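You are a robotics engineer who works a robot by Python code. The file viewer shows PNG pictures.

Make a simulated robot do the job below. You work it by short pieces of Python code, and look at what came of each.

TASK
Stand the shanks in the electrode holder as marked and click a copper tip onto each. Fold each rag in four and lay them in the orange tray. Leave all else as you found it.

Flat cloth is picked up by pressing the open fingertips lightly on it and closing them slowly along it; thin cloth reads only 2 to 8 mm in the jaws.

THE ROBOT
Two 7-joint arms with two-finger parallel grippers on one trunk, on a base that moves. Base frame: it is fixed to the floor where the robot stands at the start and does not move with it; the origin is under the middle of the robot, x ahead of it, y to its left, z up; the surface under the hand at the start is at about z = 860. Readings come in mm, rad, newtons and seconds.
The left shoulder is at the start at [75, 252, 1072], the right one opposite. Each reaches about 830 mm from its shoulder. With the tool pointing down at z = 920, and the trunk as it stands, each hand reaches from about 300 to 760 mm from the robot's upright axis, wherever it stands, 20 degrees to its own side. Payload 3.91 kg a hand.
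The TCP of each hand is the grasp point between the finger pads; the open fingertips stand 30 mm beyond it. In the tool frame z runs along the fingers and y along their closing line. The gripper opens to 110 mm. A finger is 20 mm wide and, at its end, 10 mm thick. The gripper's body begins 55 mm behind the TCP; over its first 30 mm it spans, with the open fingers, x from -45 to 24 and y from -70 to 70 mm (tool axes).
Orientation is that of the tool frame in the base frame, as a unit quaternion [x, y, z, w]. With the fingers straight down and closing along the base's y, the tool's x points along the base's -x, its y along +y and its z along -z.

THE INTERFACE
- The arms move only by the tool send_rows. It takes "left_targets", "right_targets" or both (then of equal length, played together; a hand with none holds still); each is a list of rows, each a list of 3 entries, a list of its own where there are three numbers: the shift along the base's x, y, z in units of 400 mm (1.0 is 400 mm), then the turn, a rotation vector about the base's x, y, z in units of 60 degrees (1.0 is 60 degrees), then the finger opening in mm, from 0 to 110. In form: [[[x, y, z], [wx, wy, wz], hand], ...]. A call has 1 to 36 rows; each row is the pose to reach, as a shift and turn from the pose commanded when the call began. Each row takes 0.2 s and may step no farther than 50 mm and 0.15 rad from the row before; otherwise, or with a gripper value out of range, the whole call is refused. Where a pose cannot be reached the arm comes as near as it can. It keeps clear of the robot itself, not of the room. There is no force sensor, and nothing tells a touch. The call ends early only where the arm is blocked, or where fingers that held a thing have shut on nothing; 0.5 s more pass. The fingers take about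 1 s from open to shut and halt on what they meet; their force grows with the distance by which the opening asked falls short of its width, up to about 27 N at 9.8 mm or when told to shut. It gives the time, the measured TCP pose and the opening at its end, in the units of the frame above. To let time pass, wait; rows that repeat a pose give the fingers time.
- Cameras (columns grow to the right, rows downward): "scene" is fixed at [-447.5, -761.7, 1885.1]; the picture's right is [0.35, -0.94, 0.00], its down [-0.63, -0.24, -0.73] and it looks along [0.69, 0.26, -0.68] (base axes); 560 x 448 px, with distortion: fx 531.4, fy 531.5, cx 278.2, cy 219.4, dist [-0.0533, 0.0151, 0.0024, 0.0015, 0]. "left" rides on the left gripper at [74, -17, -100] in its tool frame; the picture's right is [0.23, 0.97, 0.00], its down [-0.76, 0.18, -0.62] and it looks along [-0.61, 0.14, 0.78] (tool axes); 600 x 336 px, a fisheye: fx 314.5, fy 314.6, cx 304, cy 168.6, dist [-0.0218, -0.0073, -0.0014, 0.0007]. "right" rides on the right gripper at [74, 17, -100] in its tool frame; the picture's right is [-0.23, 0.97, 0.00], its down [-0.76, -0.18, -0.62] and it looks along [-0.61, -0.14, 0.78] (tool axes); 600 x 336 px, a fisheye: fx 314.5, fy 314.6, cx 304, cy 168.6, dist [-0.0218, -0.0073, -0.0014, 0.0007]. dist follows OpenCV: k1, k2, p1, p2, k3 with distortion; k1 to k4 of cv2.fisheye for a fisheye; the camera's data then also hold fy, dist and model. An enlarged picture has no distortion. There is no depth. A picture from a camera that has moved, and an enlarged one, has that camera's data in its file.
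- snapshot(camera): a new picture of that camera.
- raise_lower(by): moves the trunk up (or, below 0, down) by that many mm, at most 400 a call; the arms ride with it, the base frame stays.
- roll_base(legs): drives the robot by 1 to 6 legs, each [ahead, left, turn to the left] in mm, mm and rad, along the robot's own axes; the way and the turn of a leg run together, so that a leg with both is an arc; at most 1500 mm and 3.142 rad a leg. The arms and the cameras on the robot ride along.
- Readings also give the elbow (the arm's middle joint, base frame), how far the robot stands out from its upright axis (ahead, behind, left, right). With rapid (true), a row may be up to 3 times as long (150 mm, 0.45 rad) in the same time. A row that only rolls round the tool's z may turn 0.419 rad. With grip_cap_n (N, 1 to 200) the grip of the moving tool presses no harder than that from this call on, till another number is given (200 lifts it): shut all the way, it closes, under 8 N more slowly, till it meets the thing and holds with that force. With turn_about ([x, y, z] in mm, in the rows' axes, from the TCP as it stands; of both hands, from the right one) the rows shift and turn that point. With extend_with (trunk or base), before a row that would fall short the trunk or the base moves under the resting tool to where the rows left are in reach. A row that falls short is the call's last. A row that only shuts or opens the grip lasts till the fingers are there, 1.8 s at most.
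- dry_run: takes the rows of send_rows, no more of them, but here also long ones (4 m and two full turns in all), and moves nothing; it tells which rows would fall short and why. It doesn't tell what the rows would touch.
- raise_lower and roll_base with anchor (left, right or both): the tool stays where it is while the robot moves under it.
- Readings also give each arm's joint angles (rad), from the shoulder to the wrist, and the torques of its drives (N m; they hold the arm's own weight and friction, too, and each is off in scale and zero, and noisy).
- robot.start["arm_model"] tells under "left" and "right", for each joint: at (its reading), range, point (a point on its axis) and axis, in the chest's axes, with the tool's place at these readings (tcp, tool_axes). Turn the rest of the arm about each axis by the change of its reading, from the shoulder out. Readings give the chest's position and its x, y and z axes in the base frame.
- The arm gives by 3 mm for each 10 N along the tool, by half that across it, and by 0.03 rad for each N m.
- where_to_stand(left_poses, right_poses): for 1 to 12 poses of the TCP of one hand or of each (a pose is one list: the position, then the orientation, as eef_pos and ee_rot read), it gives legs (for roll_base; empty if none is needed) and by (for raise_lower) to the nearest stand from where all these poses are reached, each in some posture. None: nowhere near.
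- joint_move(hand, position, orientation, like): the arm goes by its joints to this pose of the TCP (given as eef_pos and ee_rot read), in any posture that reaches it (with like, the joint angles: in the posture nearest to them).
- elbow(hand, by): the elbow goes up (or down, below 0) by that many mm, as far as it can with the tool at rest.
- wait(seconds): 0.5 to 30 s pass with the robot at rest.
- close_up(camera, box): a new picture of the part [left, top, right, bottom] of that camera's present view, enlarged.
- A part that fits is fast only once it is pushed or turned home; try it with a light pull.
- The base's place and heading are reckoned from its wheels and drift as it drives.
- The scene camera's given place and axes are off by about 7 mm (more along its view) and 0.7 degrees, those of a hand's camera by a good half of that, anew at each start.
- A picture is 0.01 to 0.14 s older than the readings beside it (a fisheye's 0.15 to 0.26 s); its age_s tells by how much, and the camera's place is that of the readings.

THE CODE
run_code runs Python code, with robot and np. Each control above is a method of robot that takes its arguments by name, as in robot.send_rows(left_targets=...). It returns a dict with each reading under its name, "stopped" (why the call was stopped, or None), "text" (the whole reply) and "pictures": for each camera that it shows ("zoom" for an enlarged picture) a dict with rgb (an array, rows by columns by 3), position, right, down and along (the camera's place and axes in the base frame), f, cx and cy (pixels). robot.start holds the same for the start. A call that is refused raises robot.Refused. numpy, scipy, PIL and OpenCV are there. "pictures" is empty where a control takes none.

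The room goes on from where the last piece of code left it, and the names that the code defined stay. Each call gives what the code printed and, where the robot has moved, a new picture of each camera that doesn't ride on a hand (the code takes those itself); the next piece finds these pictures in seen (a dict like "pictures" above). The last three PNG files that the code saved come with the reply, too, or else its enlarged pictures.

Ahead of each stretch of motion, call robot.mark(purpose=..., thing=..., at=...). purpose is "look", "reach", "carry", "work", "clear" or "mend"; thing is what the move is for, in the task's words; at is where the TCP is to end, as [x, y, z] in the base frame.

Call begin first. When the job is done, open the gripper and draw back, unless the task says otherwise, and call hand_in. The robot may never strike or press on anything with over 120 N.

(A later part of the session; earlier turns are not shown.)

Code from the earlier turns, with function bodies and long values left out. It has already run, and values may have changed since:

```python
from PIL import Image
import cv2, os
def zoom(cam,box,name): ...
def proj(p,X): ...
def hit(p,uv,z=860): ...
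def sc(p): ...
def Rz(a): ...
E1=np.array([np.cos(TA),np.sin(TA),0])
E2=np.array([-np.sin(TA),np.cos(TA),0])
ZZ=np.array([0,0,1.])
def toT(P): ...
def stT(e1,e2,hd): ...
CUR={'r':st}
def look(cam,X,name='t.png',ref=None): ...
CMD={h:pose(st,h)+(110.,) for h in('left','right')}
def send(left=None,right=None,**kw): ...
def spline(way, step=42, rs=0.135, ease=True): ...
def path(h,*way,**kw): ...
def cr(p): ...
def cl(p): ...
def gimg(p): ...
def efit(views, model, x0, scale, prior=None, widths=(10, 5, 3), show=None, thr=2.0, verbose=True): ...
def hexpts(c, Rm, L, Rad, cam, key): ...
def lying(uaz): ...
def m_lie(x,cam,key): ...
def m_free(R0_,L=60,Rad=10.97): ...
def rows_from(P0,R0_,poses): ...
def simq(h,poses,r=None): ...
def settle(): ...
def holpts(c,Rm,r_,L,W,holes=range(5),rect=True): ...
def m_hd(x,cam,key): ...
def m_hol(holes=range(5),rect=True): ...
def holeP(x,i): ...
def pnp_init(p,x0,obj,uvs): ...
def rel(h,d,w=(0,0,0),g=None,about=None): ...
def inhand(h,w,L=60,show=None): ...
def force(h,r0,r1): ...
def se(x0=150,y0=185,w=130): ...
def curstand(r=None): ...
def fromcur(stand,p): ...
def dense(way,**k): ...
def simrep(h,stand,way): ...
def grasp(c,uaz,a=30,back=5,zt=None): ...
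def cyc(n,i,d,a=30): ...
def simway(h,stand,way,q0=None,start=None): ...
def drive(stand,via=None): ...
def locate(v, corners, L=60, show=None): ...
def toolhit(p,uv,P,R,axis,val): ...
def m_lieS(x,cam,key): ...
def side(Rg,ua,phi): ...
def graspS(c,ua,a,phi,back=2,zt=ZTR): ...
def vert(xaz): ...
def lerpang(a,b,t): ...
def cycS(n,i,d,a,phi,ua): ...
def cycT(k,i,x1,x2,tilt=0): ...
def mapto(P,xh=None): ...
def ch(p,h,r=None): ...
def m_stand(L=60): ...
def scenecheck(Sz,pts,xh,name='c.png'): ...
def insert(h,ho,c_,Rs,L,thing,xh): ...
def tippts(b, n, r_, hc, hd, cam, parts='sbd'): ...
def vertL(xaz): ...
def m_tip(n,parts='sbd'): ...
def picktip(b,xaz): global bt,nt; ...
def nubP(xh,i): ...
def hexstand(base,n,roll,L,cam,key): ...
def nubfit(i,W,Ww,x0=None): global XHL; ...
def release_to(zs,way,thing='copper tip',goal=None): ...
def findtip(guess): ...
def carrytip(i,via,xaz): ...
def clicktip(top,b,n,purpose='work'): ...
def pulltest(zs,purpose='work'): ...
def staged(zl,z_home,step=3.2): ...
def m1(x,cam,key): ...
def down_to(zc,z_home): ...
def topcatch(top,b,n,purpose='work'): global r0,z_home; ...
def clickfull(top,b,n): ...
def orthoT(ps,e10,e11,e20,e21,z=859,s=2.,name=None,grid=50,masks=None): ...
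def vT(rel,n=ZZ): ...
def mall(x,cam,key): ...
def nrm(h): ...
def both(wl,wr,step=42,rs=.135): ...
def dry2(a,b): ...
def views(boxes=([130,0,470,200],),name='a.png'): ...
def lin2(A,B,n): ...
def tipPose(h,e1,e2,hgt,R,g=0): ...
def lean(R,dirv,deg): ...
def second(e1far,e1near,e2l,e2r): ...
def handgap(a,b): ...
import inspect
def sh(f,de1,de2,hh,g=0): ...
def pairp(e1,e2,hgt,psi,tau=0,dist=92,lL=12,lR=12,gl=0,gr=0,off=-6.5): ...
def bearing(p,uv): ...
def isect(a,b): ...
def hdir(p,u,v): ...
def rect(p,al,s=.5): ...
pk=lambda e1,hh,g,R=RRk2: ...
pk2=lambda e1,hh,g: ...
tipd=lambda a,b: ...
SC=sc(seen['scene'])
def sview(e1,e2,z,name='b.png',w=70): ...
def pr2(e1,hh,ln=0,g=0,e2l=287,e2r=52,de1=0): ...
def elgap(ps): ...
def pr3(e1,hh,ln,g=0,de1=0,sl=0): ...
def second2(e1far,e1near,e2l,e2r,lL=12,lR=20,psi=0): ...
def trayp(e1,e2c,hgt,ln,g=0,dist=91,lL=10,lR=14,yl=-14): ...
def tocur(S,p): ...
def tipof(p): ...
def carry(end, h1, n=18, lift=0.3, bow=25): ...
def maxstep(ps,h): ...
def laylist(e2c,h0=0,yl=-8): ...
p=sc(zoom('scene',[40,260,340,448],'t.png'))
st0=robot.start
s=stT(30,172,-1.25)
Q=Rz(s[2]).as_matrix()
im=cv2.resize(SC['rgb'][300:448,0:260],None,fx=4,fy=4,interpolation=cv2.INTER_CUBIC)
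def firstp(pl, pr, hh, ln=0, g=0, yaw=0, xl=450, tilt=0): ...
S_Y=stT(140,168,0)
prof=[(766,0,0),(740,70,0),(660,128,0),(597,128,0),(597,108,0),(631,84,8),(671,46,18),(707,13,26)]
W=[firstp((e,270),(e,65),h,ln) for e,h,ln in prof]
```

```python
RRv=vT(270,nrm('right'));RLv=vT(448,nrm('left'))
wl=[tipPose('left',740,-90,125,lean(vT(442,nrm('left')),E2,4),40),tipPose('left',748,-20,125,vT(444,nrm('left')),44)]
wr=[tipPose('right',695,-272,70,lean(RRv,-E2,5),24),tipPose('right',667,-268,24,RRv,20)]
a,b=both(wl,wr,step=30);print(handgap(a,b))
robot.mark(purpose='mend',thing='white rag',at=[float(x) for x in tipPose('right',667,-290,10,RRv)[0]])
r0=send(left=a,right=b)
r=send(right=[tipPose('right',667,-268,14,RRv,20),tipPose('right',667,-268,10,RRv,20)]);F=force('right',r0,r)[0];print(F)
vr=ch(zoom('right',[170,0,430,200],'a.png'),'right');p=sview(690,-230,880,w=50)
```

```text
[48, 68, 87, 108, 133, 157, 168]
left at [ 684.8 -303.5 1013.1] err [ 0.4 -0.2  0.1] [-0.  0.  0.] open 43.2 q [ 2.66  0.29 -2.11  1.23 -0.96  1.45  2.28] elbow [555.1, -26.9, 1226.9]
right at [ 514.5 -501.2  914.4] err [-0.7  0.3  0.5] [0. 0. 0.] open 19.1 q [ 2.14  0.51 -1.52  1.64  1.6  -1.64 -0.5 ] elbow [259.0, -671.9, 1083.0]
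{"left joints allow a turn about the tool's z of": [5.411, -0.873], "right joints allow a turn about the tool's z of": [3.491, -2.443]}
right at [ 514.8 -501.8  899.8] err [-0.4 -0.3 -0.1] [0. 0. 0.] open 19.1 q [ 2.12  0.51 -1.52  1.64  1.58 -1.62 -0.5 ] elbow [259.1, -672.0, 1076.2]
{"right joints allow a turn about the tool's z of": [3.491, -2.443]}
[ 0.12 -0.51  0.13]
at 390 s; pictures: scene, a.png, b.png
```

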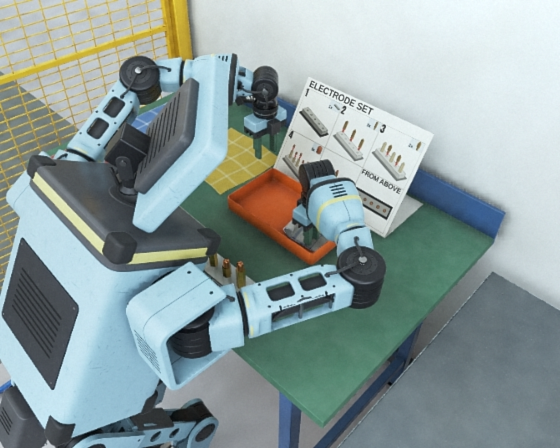

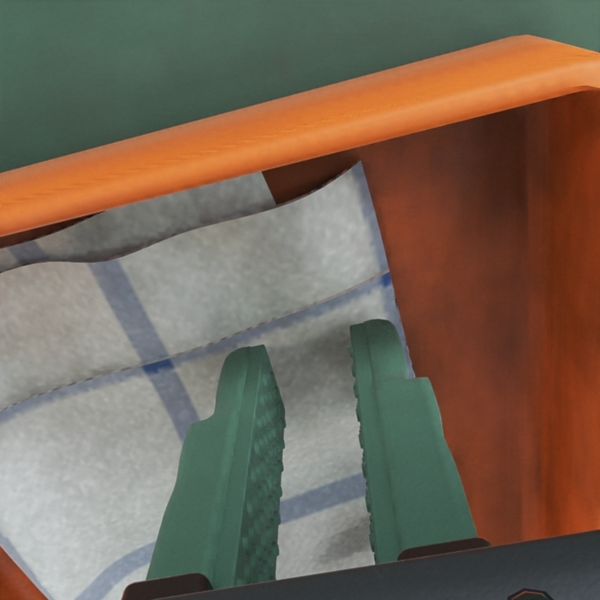

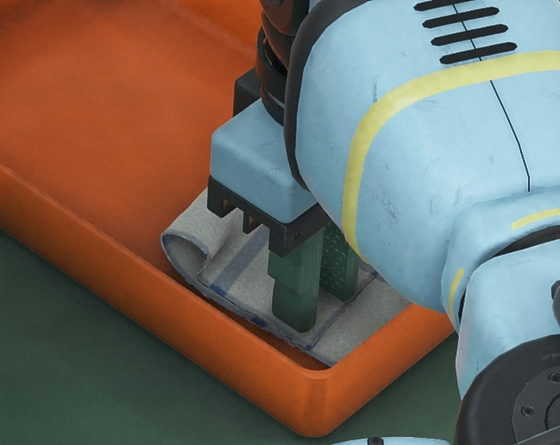

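```python
hh=10
for hh in (7.5,5.5,4,2.5):
    r=send(right=[tipPose('right',667,-268,hh,RRv,20)]);F=force('right',r0,r)[0];print(hh,F)
    if F[2]<-1.3: break
if -7<F[2]<-1.3:
    r=send(right=[tipPose('right',667,e,hh+.3,RRv,20) for e in (-276,-284,-291)]+[tipPose('right',667,-291,hh+8,RRv,20),tipPose('right',672,-286,45,RRv,24),tipPose('right',690,-272,85,RRv,30)]);settle()
vr=ch(zoom('right',[170,0,480,220],'a.png'),'right');p=sview(690,-230,880,w=50)
```

```text
right at [ 514.8 -501.7  898. ] err [-0.4 -0.2  0.6] [0. 0. 0.] open 19.1 q [ 2.12  0.51 -1.52  1.64  1.58 -1.62 -0.5 ] elbow [258.9, -672.2, 1075.2]
{"right joints allow a turn about the tool's z of": [3.491, -2.443]}
7.5 [-0.32 -0.04 -0.55]
right at [ 514.8 -501.7  896.8] err [-0.4 -0.2  1.4] [0. 0. 0.] open 19.1 q [ 2.12  0.51 -1.53  1.64  1.58 -1.62 -0.5 ] elbow [259.2, -673.1, 1074.0]
{"right joints allow a turn about the tool's z of": [3.491, -2.443]}
5.5 [-0.75 -0.   -1.57]
right at [ 534.6 -513.5  975.8] err [-0.3  0.5  0.9] [-0. -0. -0.] open 29.9 q [ 2.24  0.46 -1.47  1.5   1.67 -1.74 -0.58] elbow [269.9, -660.0, 1113.0]
{"right joints allow a turn about the tool's z of": [3.665, -2.269]}
at 393 s; pictures: scene, a.png, b.png
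```

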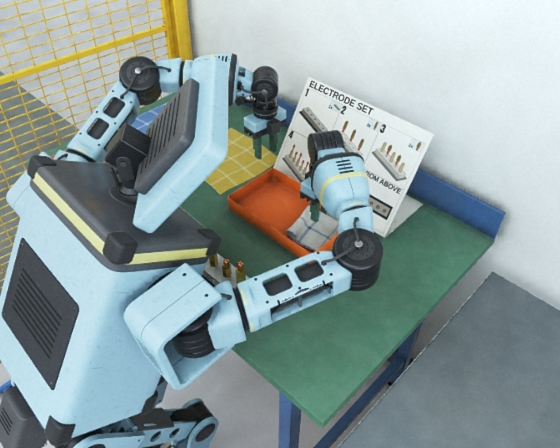

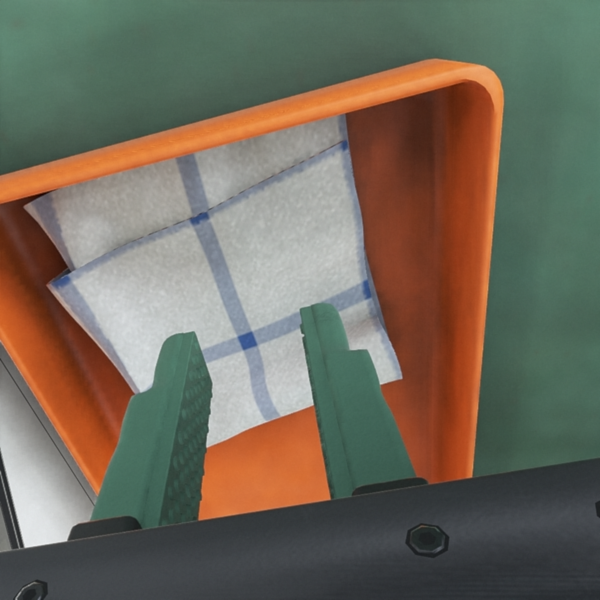

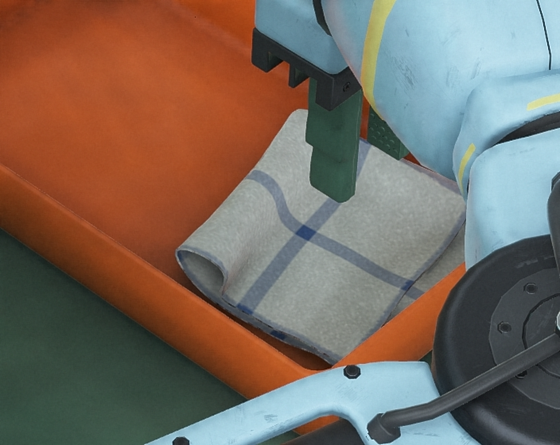

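```python
S_Y=stT(140,166,-2)
hov=[tocur(S_Y,p) for p in firstp((762,268),(752,68),105,0,46,yaw=-2.5)]
a,b=both([hov[0]],[hov[1]],step=36);print(len(a),handgap(a,b))
robot.mark(purpose='reach',thing='yellow rag',at=[float(x) for x in firstp((762,268),(752,68),0)[1][0]])
r=send(left=a,right=b)
r=drive(S_Y);settle();stand=curstand()
def handviews():
    return [ch(robot.snapshot(camera=h)['pictures'][h],h) for h in ('left','right')]
vl,vr=handviews()
p=sview(700,-200,880,w=60)
im=np.hstack([orthoT([v],600,940,0,340,z=z,s=1.8) for v,z in ((vl,856.5),(vr,858.5))]);Image.fromarray(im).save('c.png')
Image.fromarray(np.hstack([vl['rgb'],vr['rgb']])).save('a.png')
```

```text
4 [152, 134, 117, 107]
left at [ 694.  -319.3  992.9] err [-0.5 -0.5 -0.1] [-0. -0.  0.] open 46.1 q [ 2.6   0.24 -2.1   1.15 -0.98  1.44  2.29] elbow [557.8, -46.0, 1211.0]
right at [ 602.6 -496.7  995.7] err [-0.7  0.1  0.8] [-0.  0. -0.] open 46.1 q [ 2.27  0.22 -1.46  1.1   1.64 -1.77 -0.66] elbow [320.0, -598.8, 1124.9]
{"left joints allow a turn about the tool's z of": [5.411, -0.873], "right joints allow a turn about the tool's z of": [3.665, -2.269]}
legs [[-12.54 277.67   0.03]] stopped None now [188.5  98.7 -23.4] wanted [192.6 100.3 -24.4] {} [680.0, 310.0, 390.0, 370.0] [242.4, 76.3, 1083.5]
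at 398 s; pictures: scene, b.png, c.png, a.png
```

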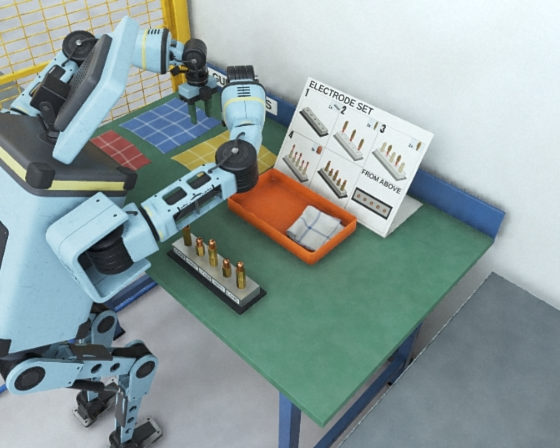

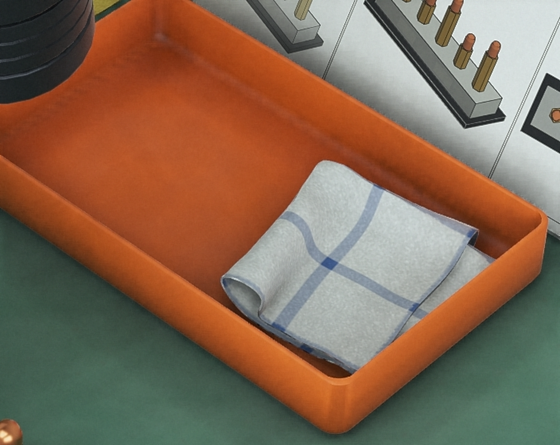

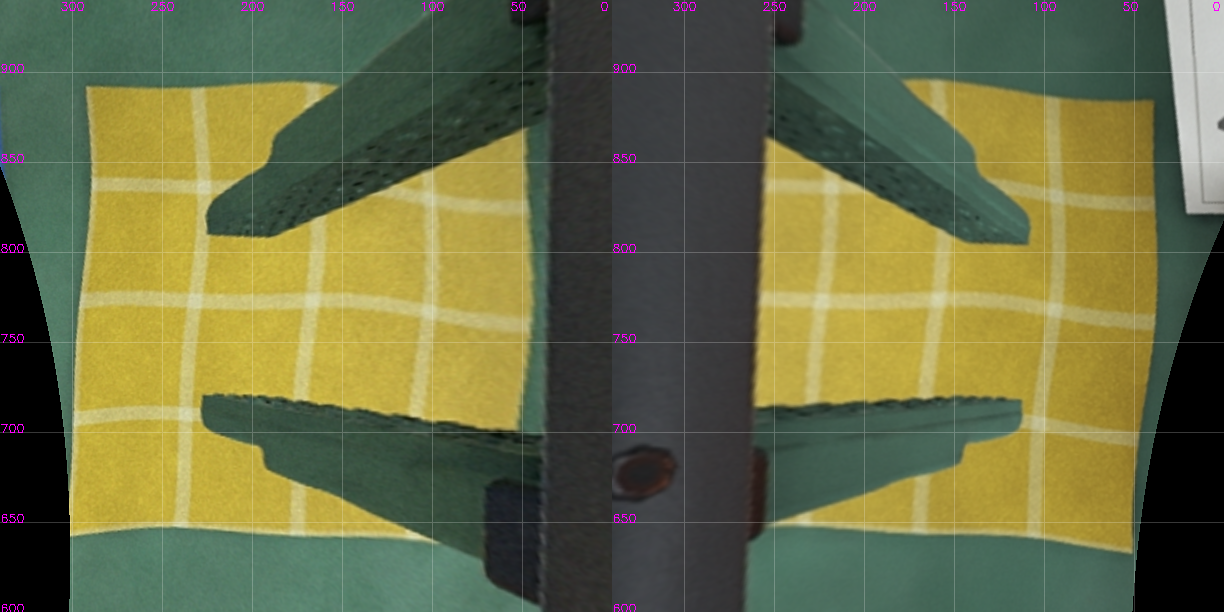

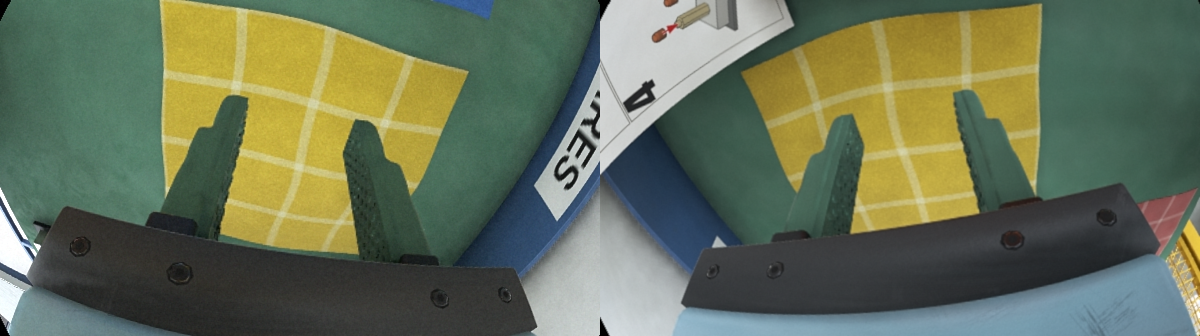

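```python
gs=[46,41,36,31,26,21,15,0]
def pinch1(pl,pr,yaw,thing,xl=450,press=-2.4):
    f=lambda hh,g: firstp(pl,pr,hh,0,g,yaw,xl,tilt=.25)
    robot.mark(purpose='reach',thing=thing,at=[float(x) for x in f(0,0)[1][0]])
    a,b=both([f(14,46)[0]],[f(14,46)[1]],step=32);r0=CUR['r']
    W=[f(4,46),f(press,46)]+[f(press,g) for g in gs]
    r=send(left=a+[w[0] for w in W],right=b+[w[1] for w in W]);print(force('left',r0,r)[0],force('right',r0,r)[0])
    return r
def fold1(pl,pr,yaw,x0,e2l,xl=450,lnf=22,yaw1=0):
    pl,pr=np.array(pl,float),np.array(pr,float);c0=(pl+pr+[0,6.5])/2;D=np.linalg.norm(pl-pr-[0,6.5])
    c1=np.array([x0,e2l-D/2]);u1=np.array([np.cos(np.radians(yaw1)),np.sin(np.radians(yaw1))])
    def at(c,y,hh,ln,g=0):
        v=np.array([-np.sin(np.radians(y)),np.cos(np.radians(y))]);return firstp(c+v*D/2,c-v*D/2-[0,6.5],hh,ln,g,y,xl)
    mix=lambda t:(c0+(c1-c0)*t,yaw+(yaw1-yaw)*t)
    up=[at(*mix(.04),65,0),at(*mix(.24),124,0),at(*mix(.64),137,0),at(*mix(.95),128,0)]
    dn=[at(c1+u1*d,yaw1,hh,ln*lnf/22) for d,hh,ln in [(3,110,0),(36,85,7),(76,47,15),(110,13,22)]]
    rl=[at(c1+u1*d,yaw1,hh,ln*lnf/22,g) for d,hh,ln,g in [(110,14,22,20),(110,14,22,20),(121,32,16,24),(116,66,8,32)]]
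    return up,dn,rl
pl,pr=(762,269),(753.5,63)
up,dn,rl=fold1(pl,pr,-2.4,596,269)
W=up+dn+rl
for i,h in enumerate(('left','right')): print(simway(h,stand,[firstp(pl,pr,0,yaw=-2.4)[i]]+[w[i] for w in W])[[0,3,4,5,8,11]])
r=pinch1(pl,pr,-2.4,'yellow rag')
vl,vr=views(([150,0,450,200],),'a.png')
```

```text
[[   2.45    0.23   -2.17    1.17   -1.05    1.26    2.31    0.01  536.24  458.08 1160.73 1160.73  173.71    0.4 ]
 [   2.8     0.39   -2.09    1.61   -0.94    1.38    2.56    0.01  475.55  512.23 1259.63 1242.03  170.28    0.17]
 [   2.86    0.45   -2.09    1.83   -0.95    1.31    2.71    0.01  458.88  530.42 1271.08 1265.58  140.78    0.1 ]
 [   2.85    0.45   -2.11    1.88   -0.97    1.27    2.74    0.    462.    531.28 1266.7  1266.7   142.81    0.12]
 [   2.38    0.17   -2.14    0.99   -0.81    1.62    2.24    0.13  543.05  439.18 1141.26 1141.26  165.43    0.39]
 [   2.45    0.2    -2.14    1.06   -0.85    1.55    2.27    0.01  537.15  447.9  1161.93 1161.93  169.27    0.43]]
[[   2.11    0.26   -1.53    1.16    1.55   -1.61   -0.65    0.01  535.65 -153.71 1070.45 1070.45  174.3     0.4 ]
 [   2.31    0.41   -1.39    1.58    1.76   -1.82   -0.37    0.01  516.23 -200.89 1136.35 1133.1   177.1     0.18]
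 [   2.3     0.47   -1.38    1.79    1.79   -1.8    -0.22    0.01  509.52 -220.19 1131.88 1131.88  135.63    0.2 ]
 [   2.27    0.48   -1.39    1.83    1.77   -1.78   -0.21    0.    509.55 -224.   1122.63 1122.63  137.75    0.23]
 [   2.1     0.16   -1.51    0.91    1.79   -1.89   -0.79    0.17  540.48 -118.93 1067.55 1067.55  166.35    0.11]
 [   2.15    0.19   -1.5     0.99    1.75   -1.85   -0.76    0.01  539.23 -130.04 1081.59 1081.59  169.57    0.16]]
left at [807.4 -41.5 887. ] err [ 0.  -0.2  1.4] [-0.   -0.01  0.  ] open 0.0 q [ 2.43  0.23 -2.16  1.17 -1.07  1.26  2.32] elbow [672.0, 220.1, 1160.0]
right at [ 721.6 -228.   890.5] err [0.4 0.3 3. ] [-0.   -0.01  0.  ] open 2.5 q [ 2.1   0.25 -1.52  1.15  1.54 -1.61 -0.66] elbow [437.1, -343.1, 1070.0]
{"left joints allow a turn about the tool's z of": [5.411, -0.873], "right joints allow a turn about the tool's z of": [3.665, -2.269]}
[-0.92  0.45 -4.56] [-2.76  0.24 -4.28]
at 403 s; pictures: scene, a.png
```

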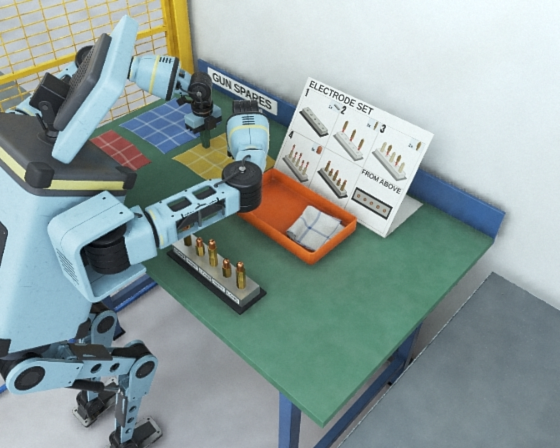

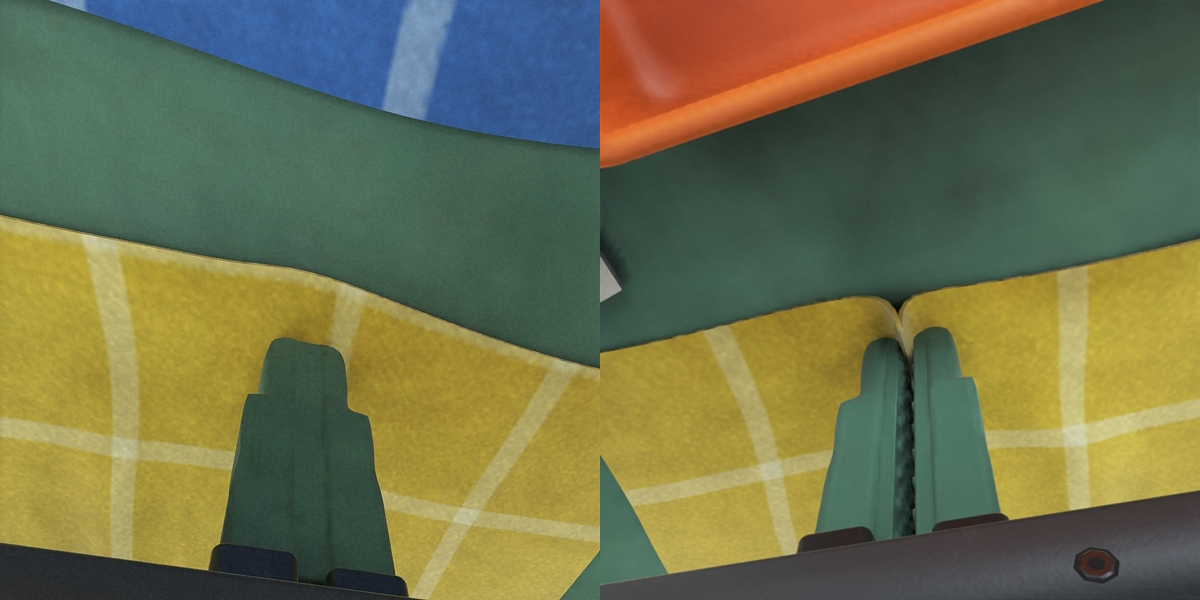

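```python
f=lambda hh,g: firstp(pl,pr,hh,0,g,-2.4,450,tilt=.25)[0]
robot.mark(purpose='mend',thing='yellow rag',at=[float(x) for x in f(-4,0)[0]])
r0=CUR['r']
r=send(left=[f(4,0),f(4,46),f(-4.6,46),f(-4.6,46)]+[f(-4.6,g) for g in gs[1:]]);print(force('left',r0,r)[0])
vl,vr=views(([150,0,450,200],),'a.png')
```

```text
left at [808.1 -42.2 886.9] err [ 0.7 -0.9  3.5] [ 0.   -0.01  0.  ] open 7.2 q [ 2.43  0.23 -2.15  1.17 -1.07  1.26  2.32] elbow [672.0, 219.2, 1159.8]
{"left joints allow a turn about the tool's z of": [5.411, -0.873]}
[-1.59  0.22 -2.11]
at 411 s; pictures: scene, a.png
```

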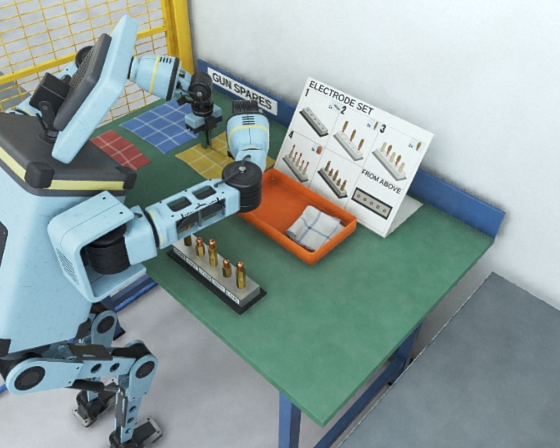

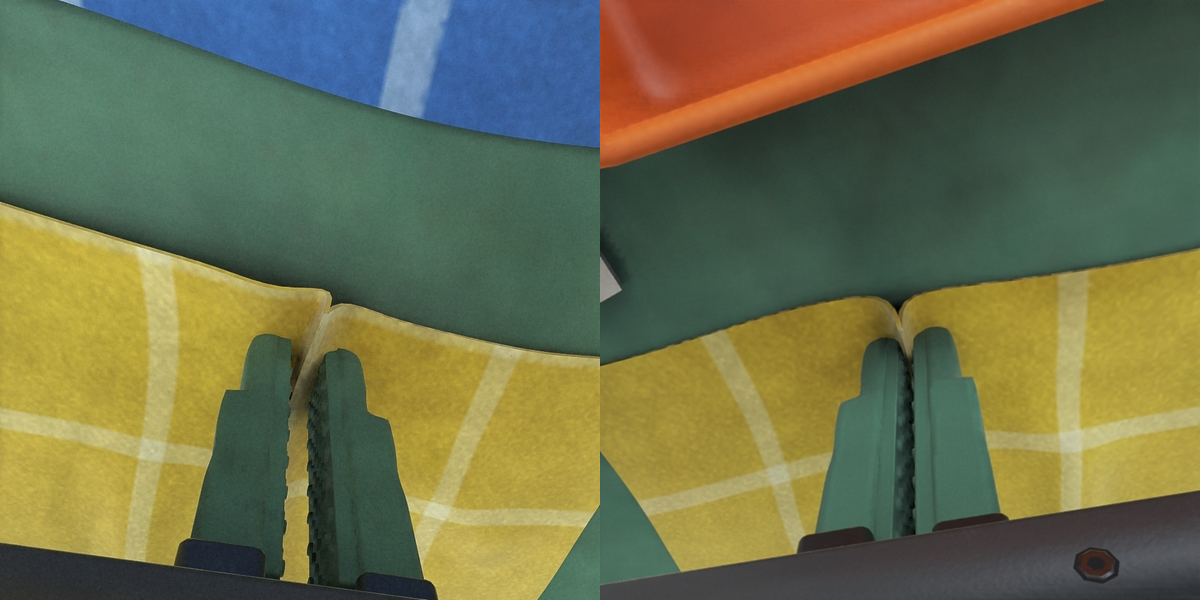

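```python
def dofold(pl,pr,yaw,up,dn,thing,xl=450):
    s=firstp(pl,pr,6,0,0,yaw,xl)
    robot.mark(purpose='work',thing=thing,at=[float(x) for x in dn[-1][1][0]])
    W=[s]+up+dn
    a,b=both([w[0] for w in W],[w[1] for w in W],step=22,rs=.11);a=[s[0]]+a;b=[s[1]]+b
    t=dry2(a,b);print(len(a),t)
    if t.startswith('every'): return send(left=a,right=b)
r=dofold(pl,pr,-2.4,up,dn,'yellow rag');settle()
vl,vr=handviews()
im=np.hstack([orthoT([v],560,760,0,340,z=z,s=1.8) for v,z in ((vl,858),(vr,860))]);Image.fromarray(im).save('c.png')
Image.fromarray(np.hstack([vl['rgb'],vr['rgb']])).save('a.png');p=sview(650,170,870,w=60)
```

```text
22 every row is in reach
left at [765.2 -24.4 899. ] err [-0.6 -0.1  0.3] [-0. -0. -0.] open 2.5 q [ 2.33  0.21 -2.01  1.   -0.93  1.66  2.28] elbow [675.1, 206.9, 1128.8]
right at [ 687.4 -214.7  900.7] err [-0.  -0.   0.1] [ 0.   -0.01 -0.  ] open 2.5 q [ 2.12  0.15 -1.56  0.9   1.83 -1.87 -0.8 ] elbow [454.2, -314.0, 1074.1]
{"left joints allow a turn about the tool's z of": [5.411, -0.873], "right joints allow a turn about the tool's z of": [3.84, -2.094]}
at 417 s; pictures: scene, c.png, a.png, b.png
```

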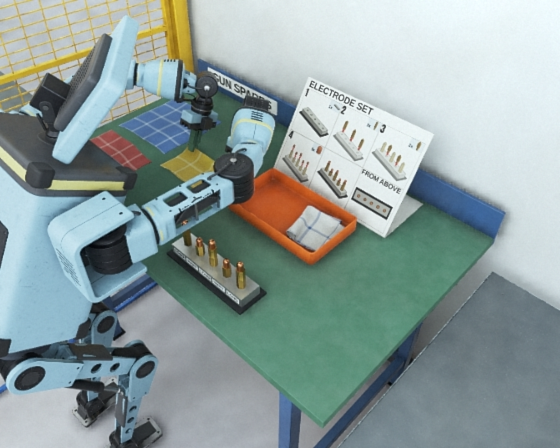

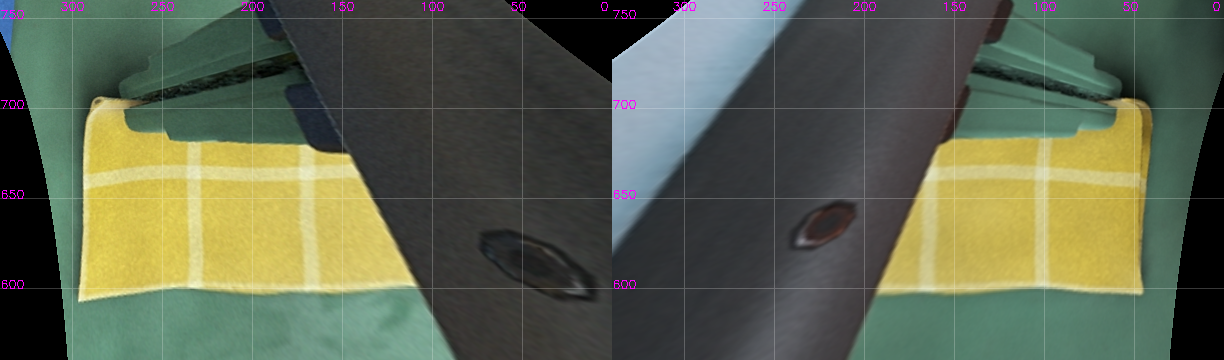

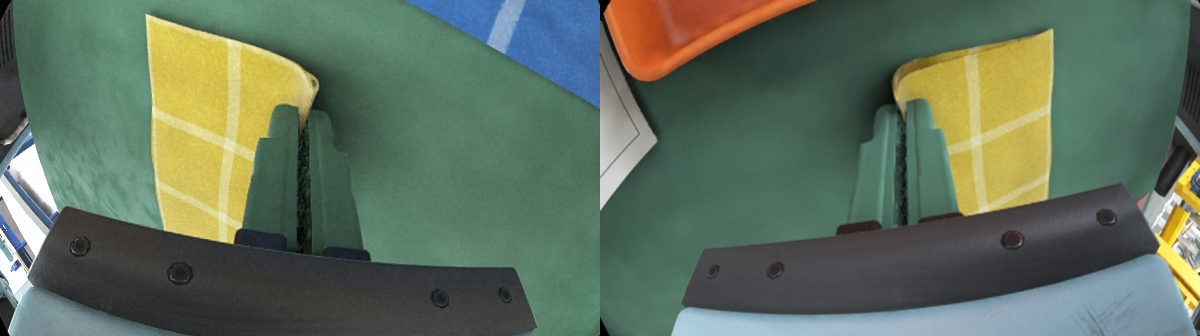

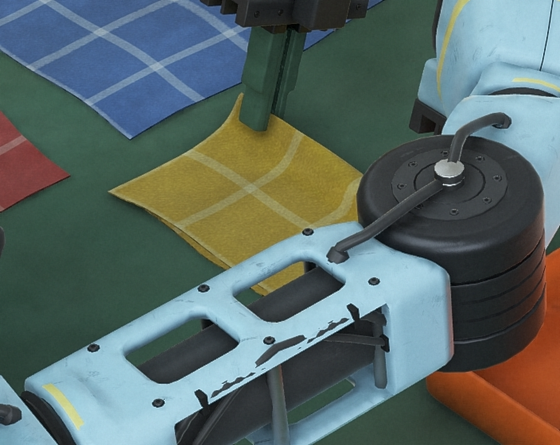

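```python
def shift(w,d1,dz=0,g=None): return [(P+d1*E1+dz*ZZ,R,g0 if g is None else g) for P,R,g0 in w]
W=[shift(dn[-1],7,-1),shift(dn[-1],14,-2)]
robot.mark(purpose='work',thing='yellow rag',at=[float(x) for x in W[-1][1][0]])
r=send(left=[w[0] for w in W],right=[w[1] for w in W]);settle()
vl,vr=views(([90,0,290,240],[380,0,580,240]),'a.png')
im=np.hstack([orthoT([v],570,680,a_,a_+200,z=z,s=3.5,grid=10) for v,z,a_ in ((vl,858,110),(vr,860,20))]);Image.fromarray(im).save('c.png')
p=sview(630,230,870,w=40)
```

```text
left at [778.6 -29.5 897.2] err [-0.2  0.1  0.5] [-0. -0.  0.] open 2.5 q [ 2.3   0.16 -2.01  0.89 -0.93  1.69  2.23] elbow [671.9, 192.9, 1121.1]
right at [ 699.1 -219.3  898.1] err [-1.3  0.7 -0.5] [ 0. -0. -0.] open 2.5 q [ 2.12  0.1  -1.56  0.78  1.81 -1.88 -0.87] elbow [461.1, -299.2, 1073.0]
{"left joints allow a turn about the tool's z of": [5.236, -0.873], "right joints allow a turn about the tool's z of": [4.014, -2.094]}
at 418 s; pictures: scene, a.png, c.png, b.png
```

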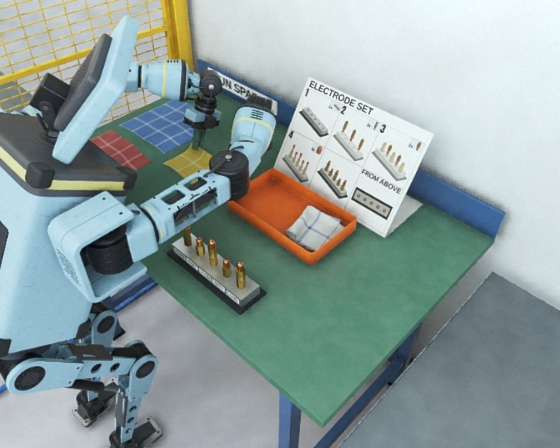

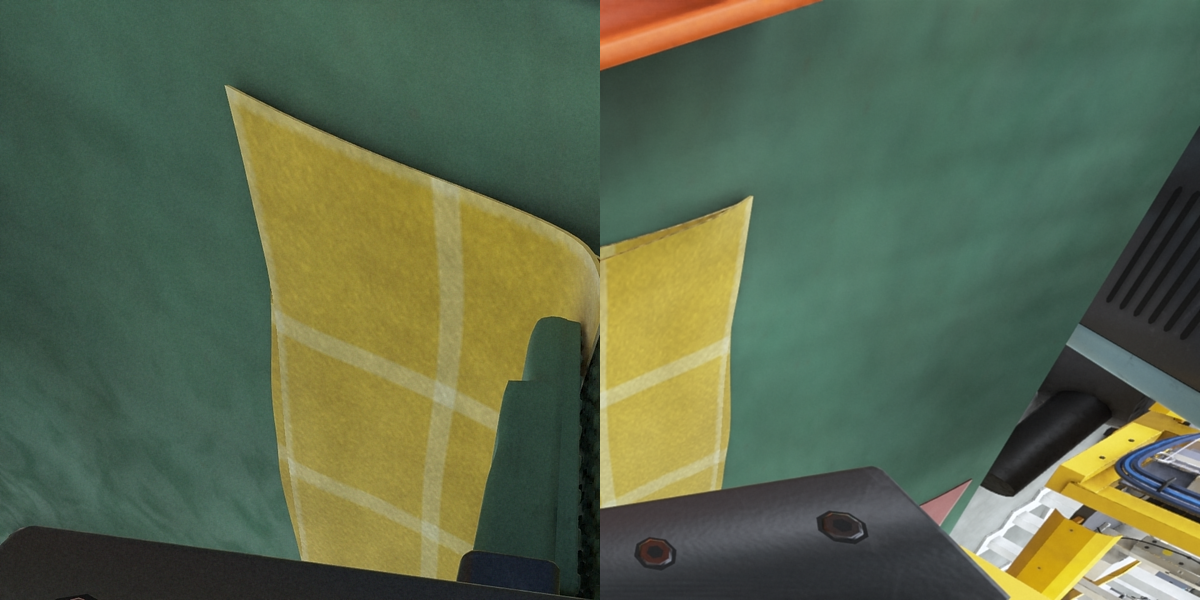

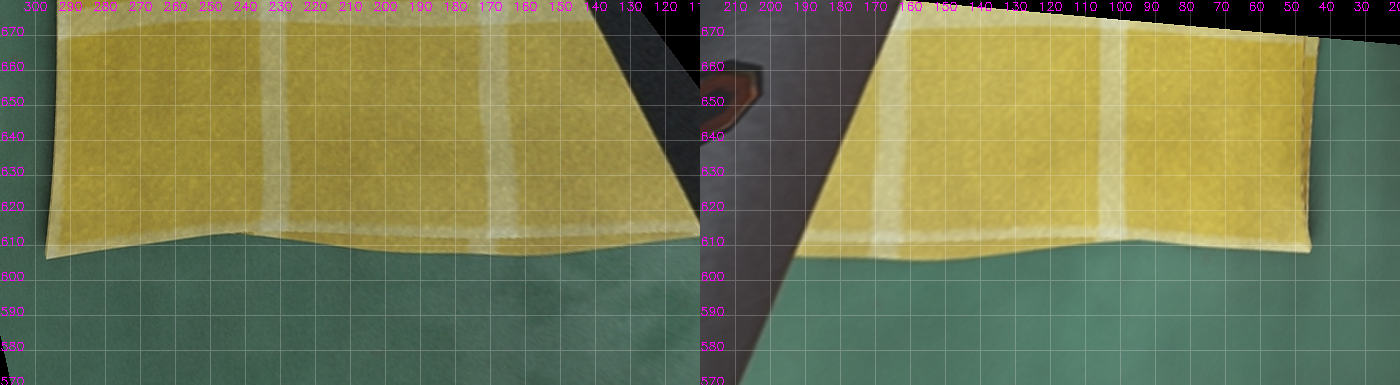

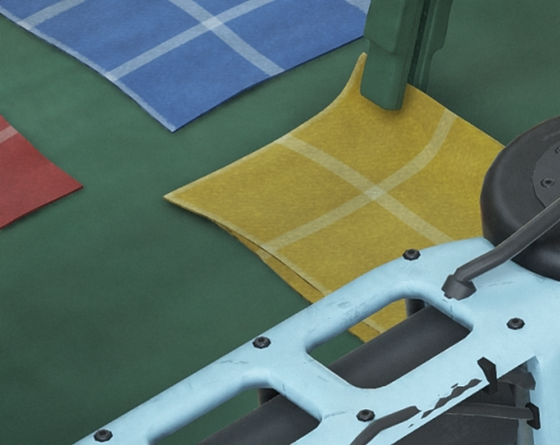

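```python
def tosecond(rl,fL,fR,xl=450,yaw=0,hl=36,hr=28):
    A,B=rl[-1];ta,tb=toT(tipof(A)),toT(tipof(B));fa,fb=toT(tipof(fL(0,0))),toT(tipof(fR(0,0)))
    u=np.cos(np.radians(yaw))*E1+np.sin(np.radians(yaw))*E2
    m=lambda p,q,t1,t2:(p[0]+(q[0]-p[0])*t1,p[1]+(q[1]-p[1])*t2)
    wl=[w[0] for w in rl[2:]]+[tipPose('left',*m(ta,fa,.4,.15),76,lean(vT(yaw+xl+(360-xl)*.45,nrm('left')),u,8),40),tipPose('left',*m(ta,fa,.85,.65),62,lean(vT(yaw+xl+(360-xl)*.85,nrm('left')),u,11),46),fL(hl,46)]
    wr=[w[1] for w in rl[2:]]+[tipPose('right',*m(tb,fb,.5,.15),76,lean(vT(yaw+232,nrm('right')),-u,6),40),tipPose('right',*m(tb,fb,.9,.65),60,lean(vT(yaw+195,nrm('right')),-u,18),46),fR(hr,46)]
    a,b=both(wl,wr,step=32,rs=.135)
    return [w[0] for w in rl[:2]]+a,[w[1] for w in rl[:2]]+b,wl,wr
rl2=[shift(w,14,-2) for w in rl]
fL,fR=second2(704,619,169,163,12,25)
a,b,wl,wr=tosecond(rl2,fL,fR);t=dry2(a,b);print(len(a),handgap(a,b),maxstep(a,'left'),maxstep(b,'right'),t)
for h,w in(('left',wl),('right',wr)): print(simway(h,stand,w)[-3:])
```

```text
18 [113, 113, 113, 113, 110, 106, 101, 96, 93, 87, 78, 67, 59, 52, 49, 48, 51, 54] (26, 0.119) (29, 0.126) every row is in reach
[[   2.45    0.27   -1.9     1.2    -1.07    1.58    1.73    0.17  531.76  469.8  1169.67 1169.67  179.08    0.43]
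 [   2.37    0.15   -1.82    1.09   -1.1     1.63    1.15    0.41  542.45  429.04 1146.81 1146.81  160.99    0.37]
 [   2.31    0.06   -1.8     1.     -1.12    1.63    0.93    0.02  546.26  396.79 1127.22 1127.22  147.68    0.38]]
[[   2.3     0.4    -1.56    1.64    1.65   -1.61    0.31    0.01  518.23 -199.28 1129.06 1111.23  181.12    0.4 ]
 [   2.32    0.34   -1.61    1.9     1.45   -1.53    1.29    0.01  523.98 -177.77 1134.29 1129.4   122.74    0.48]
 [   2.28    0.23   -1.66    1.95    1.27   -1.52    1.72    0.01  533.68 -143.72 1121.57 1121.57  120.73    0.48]]
at 418 s; pictures: scene
```

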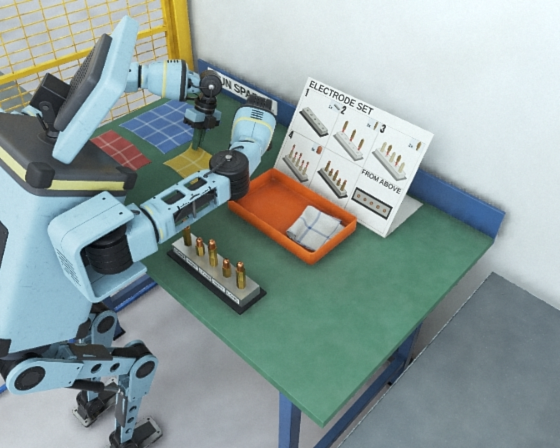

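```python
robot.mark(purpose='reach',thing='yellow rag',at=[float(x) for x in fR(0,0)[0]])
r=send(left=a,right=b);settle();stand=curstand()
vl,vr=views(([70,0,530,280],),'a.png')
im=np.hstack([orthoT([v],570,760,20,320,z=z,s=2.6,grid=20) for v,z in ((vl,862),(vr,859))]);Image.fromarray(im).save('c.png')
```

```text
left at [ 721.4 -113.7  925. ] err [ 0.   0.4 -0.4] [-0.  0.  0.] open 44.3 q [ 2.31  0.06 -1.8   1.01 -1.12  1.62  0.94] elbow [658.2, 160.9, 1127.8]
right at [622.8 -79.6 919. ] err [-0.1  0.2 -0.4] [ 0.   -0.01 -0.  ] open 46.4 q [ 2.29  0.23 -1.68  1.96  1.27 -1.51  1.73] elbow [437.1, -335.1, 1125.0]
{"left joints allow a turn about the tool's z of": [3.84, -2.269], "right joints allow a turn about the tool's z of": [1.571, -4.712]}
at 422 s; pictures: scene, a.png, c.png
```

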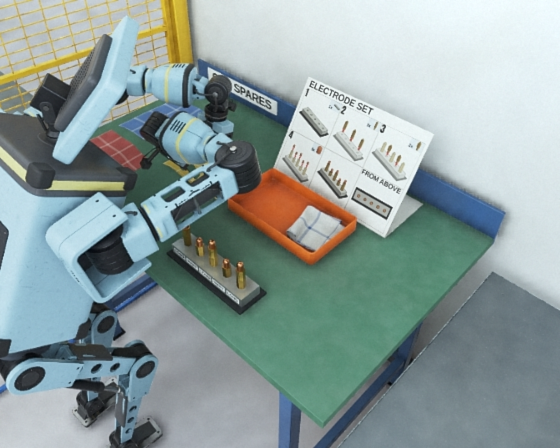

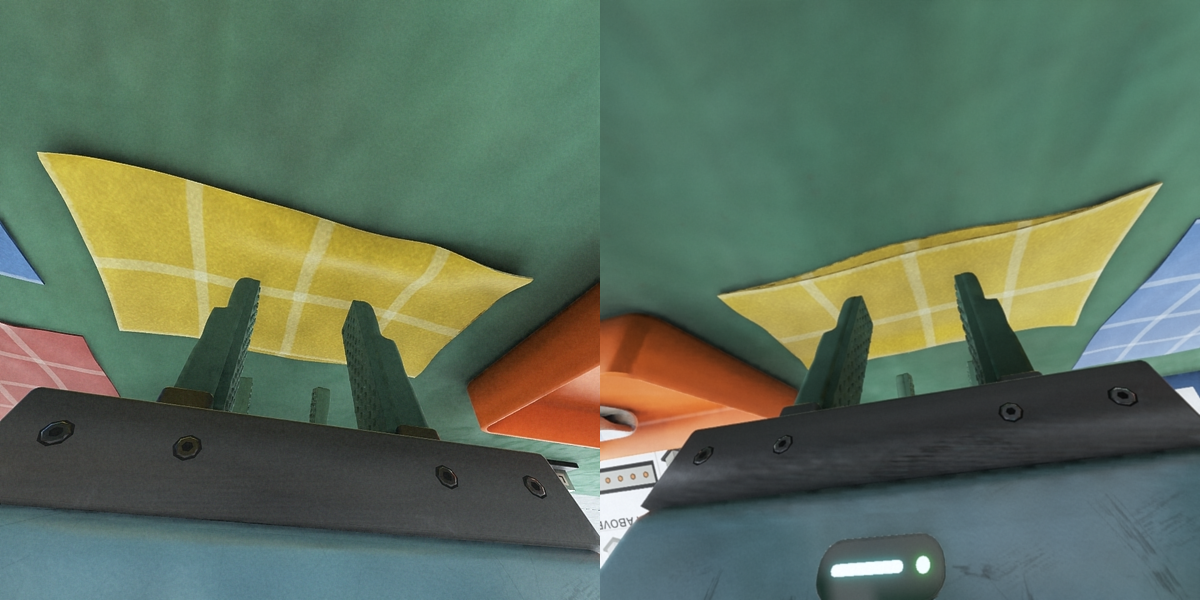

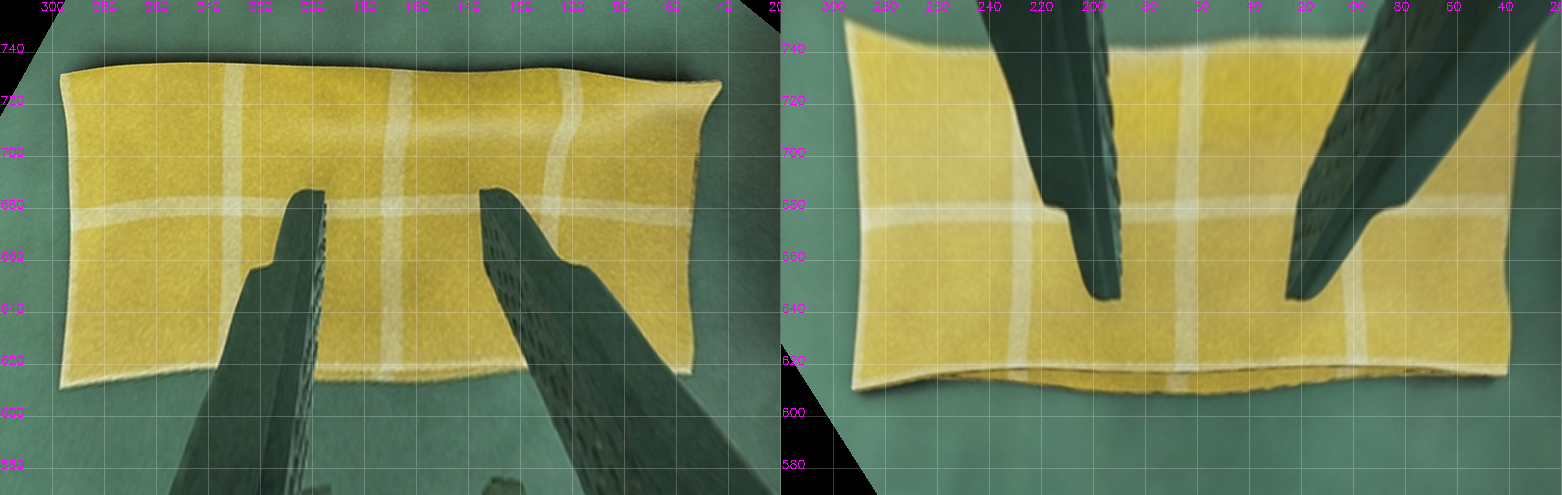

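```python
def pinch2(e1far,e1near,e2l,e2r,thing,drag=7,pl_=-2.7,pr_=-2.6,psi=0,lR=25):
    c_,s_=np.cos(np.radians(psi)),np.sin(np.radians(psi))
    fL,fR=second2(e1far,e1near,e2l,e2r,12,lR,psi);f0,_=second2(e1far-drag*c_,e1near,e2l-drag*s_,e2r,12,lR,psi)
    robot.mark(purpose='reach',thing=thing,at=[float(x) for x in fR(0,0)[0]]);r0=CUR['r']
    if drag: a=[f0(14,46),f0(pl_+1.5,46),f0(pl_+1.2,46),fL(pl_+1,46),fL(pl_,46)];b=[fR(20,46),fR(12,46),fR(7,46),fR(3,46),fR(pr_,46)]
    else: a=[fL(14,46),fL(4,46),fL(pl_,46)];b=[fR(12,46),fR(4,46),fR(pr_,46)]
    r=send(left=a+[fL(pl_,g) for g in gs],right=b+[fR(pr_,g) for g in gs]);print(force('left',r0,r)[0],force('right',r0,r)[0])
    return r,fL,fR
r,fL,fR=pinch2(713,622.5,170.5,164.5,'yellow rag')
vl,vr=views(([130,0,470,230],),'b.png')
if r['left_opening']>1 and r['right_opening']>1:
    robot.mark(purpose='work',thing='yellow rag',at=[float(x) for x in fR(60,0)[0]])
    a,b=both([fL(6,0),fL(60,0)],[fR(6,0),fR(60,0)],step=18);r=send(left=a,right=b);settle()
    vl,vr=views(([130,0,470,230],),'a.png')
```

```text
left at [ 729.5 -115.9  889.2] err [-0.8  0.2  2.5] [-0. -0.  0.] open 2.2 q [ 2.25  0.04 -1.82  0.96 -1.16  1.58  0.9 ] elbow [658.0, 154.1, 1106.1]
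right at [625.7 -80.3 891.9] err [-1.  -0.5  3.1] [-0.   -0.01 -0.01] open 7.9 q [ 2.24  0.22 -1.71  1.94  1.2  -1.49  1.74] elbow [440.9, -332.9, 1107.0]
{"left joints allow a turn about the tool's z of": [3.84, -2.269], "right joints allow a turn about the tool's z of": [1.571, -4.712]}
[-0.42 -1.02 -6.61] [-0.16  3.1  -7.41]
left at [ 730.1 -116.   949. ] err [-0.2  0.1 -0.4] [ 0. -0. -0.] open 2.2 q [ 2.34  0.04 -1.79  0.94 -1.11  1.68  0.89] elbow [652.1, 152.9, 1138.0]
right at [626.8 -79.6 951.8] err [0.1 0.2 0.4] [ 0.    0.   -0.01] open 6.8 q [ 2.33  0.23 -1.62  1.92  1.34 -1.55  1.69] elbow [434.8, -334.0, 1141.1]
{"left joints allow a turn about the tool's z of": [3.84, -2.269], "right joints allow a turn about the tool's z of": [1.396, -4.712]}
at 433 s; pictures: scene, b.png, a.png
```

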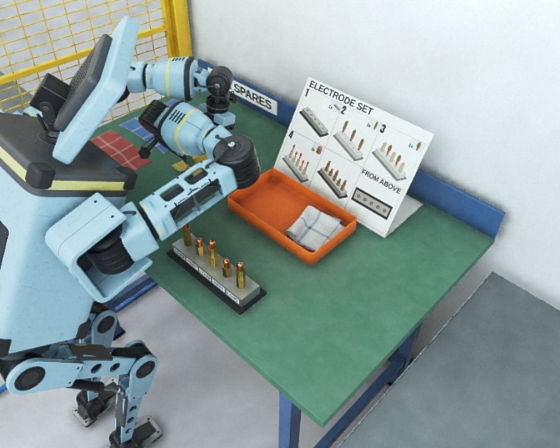

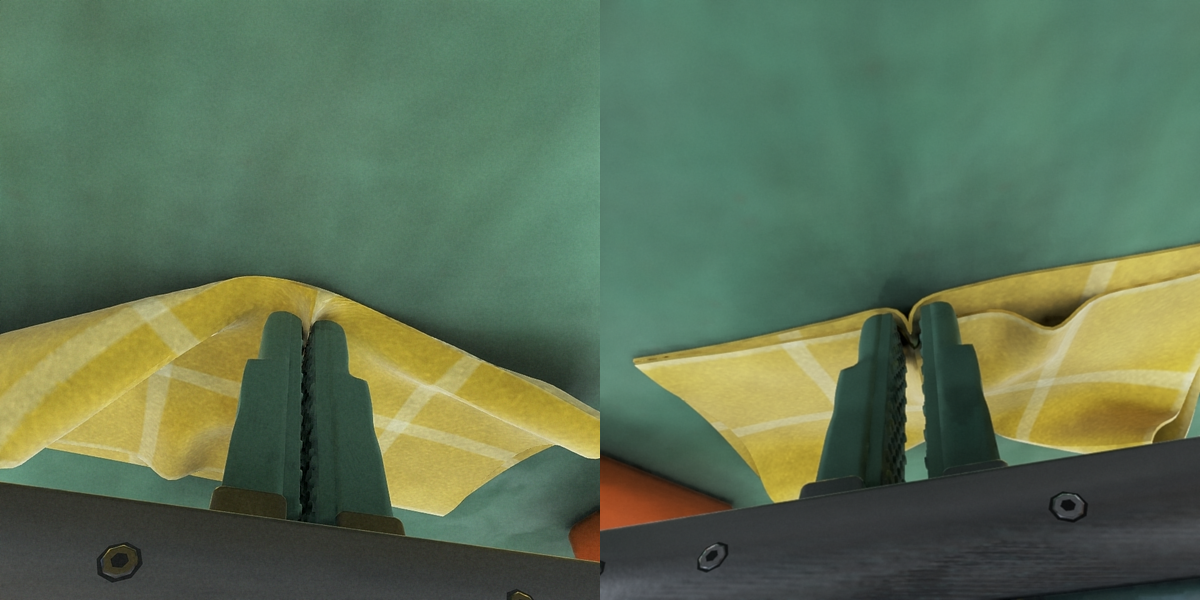

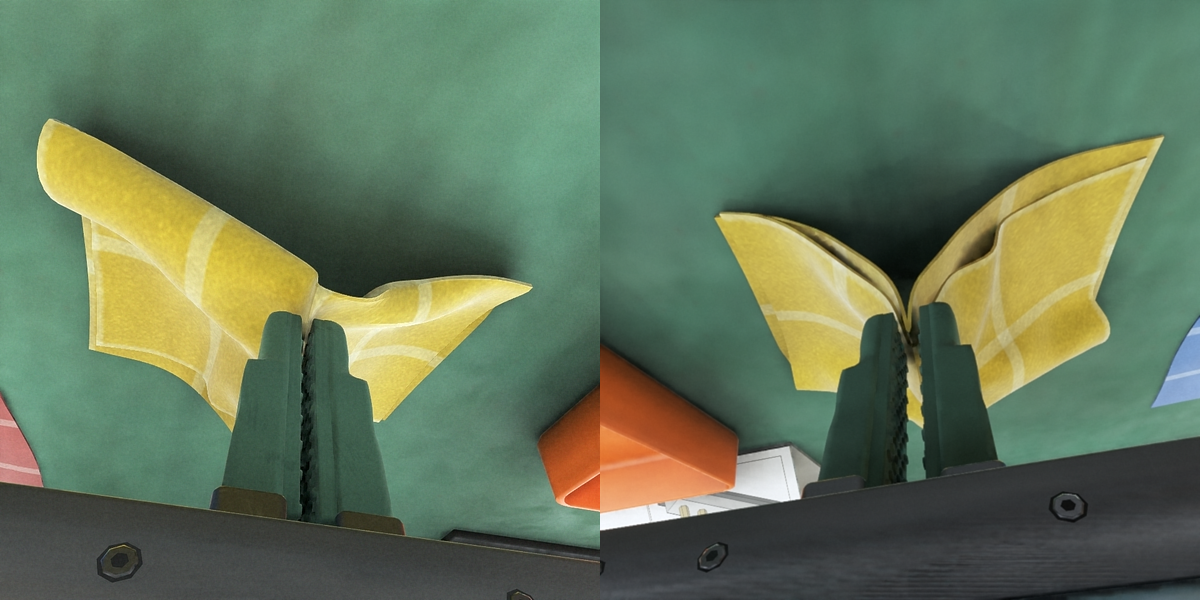

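```python
S_L=stT(138,30,-4)
end=[tocur(S_L,p) for p in trayp(562,-92,165,-1,dist=89)]
a,b=carry(end,165,n=16);t=dry2(a,b);print(maxstep(a,'left'),maxstep(b,'right'),handgap(a,b),tipd(a,b),t,min(elgap(b)))
print([toT(tipof(p)).round().tolist() for p in b])
if t.startswith('every'):
    robot.mark(purpose='carry',thing='yellow rag',at=[float(x) for x in fromcur(S_L,b[-1])[0]])
    r=send(left=a,right=b)
    if r['left_opening']>1 and r['right_opening']>1 and not r['stopped']: r=drive(S_L)
    settle();stand=curstand()
    vl,vr=views(([150,0,450,240],),'a.png');p=sview(600,-90,930,w=60)
    im=np.hstack([orthoT([v],480,820,-340,40,z=857+45,s=1.5) for v in (vl,vr,p)]);Image.fromarray(im).save('c.png')
    print([toT(tipof(CMD[h])).round() for h in CMD])
```

```text
(22, 0.108) (22, 0.128) [60, 60, 59, 58, 56, 55, 54, 52, 50, 49, 47, 45, 44, 42, 40, 39] [91, 91, 90, 90, 90, 90, 90, 90, 90, 90, 90, 89, 89, 89, 89, 89] every row is in reach 134
[[623.0, 165.0, 946.0], [623.0, 162.0, 967.0], [623.0, 158.0, 986.0], [624.0, 153.0, 1002.0], [625.0, 148.0, 1014.0], [625.0, 140.0, 1022.0], [621.0, 128.0, 1025.0], [614.0, 112.0, 1025.0], [606.0, 95.0, 1025.0], [598.0, 78.0, 1025.0], [589.0, 60.0, 1025.0], [581.0, 44.0, 1025.0], [574.0, 30.0, 1025.0], [570.0, 19.0, 1025.0], [568.0, 12.0, 1025.0], [569.0, 9.0, 1025.0]]
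left at [ 563.  -112.8 1052. ] err [-0.3  0.  -0.6] [-0.  0. -0.] open 2.2 q [ 2.78  0.18 -1.83  1.7  -0.91  1.23  2.77] elbow [615.1, 221.0, 1274.0]
right at [ 527.1 -214.  1054.2] err [-0.2  0.4  0.2] [0. 0. 0.] open 3.2 q [ 2.26  0.77 -1.23  1.98  1.94 -1.7  -0.35] elbow [305.0, -456.1, 1122.0]
{"left joints allow a turn about the tool's z of": [5.934, -0.349], "right joints allow a turn about the tool's z of": [3.491, -2.618]}
legs [[   7.08 -133.02   -0.05]] stopped None now [141.3 -24.3 -26.8] wanted [139.  -24.7 -26.4] {} [490.0, 310.0, 340.0, 540.0] [192.3, -47.0, 1085.6]
[array([ 562.,  -47., 1023.]), array([ 562., -142., 1025.])]
at 440 s; pictures: scene, a.png, b.png, c.png
```

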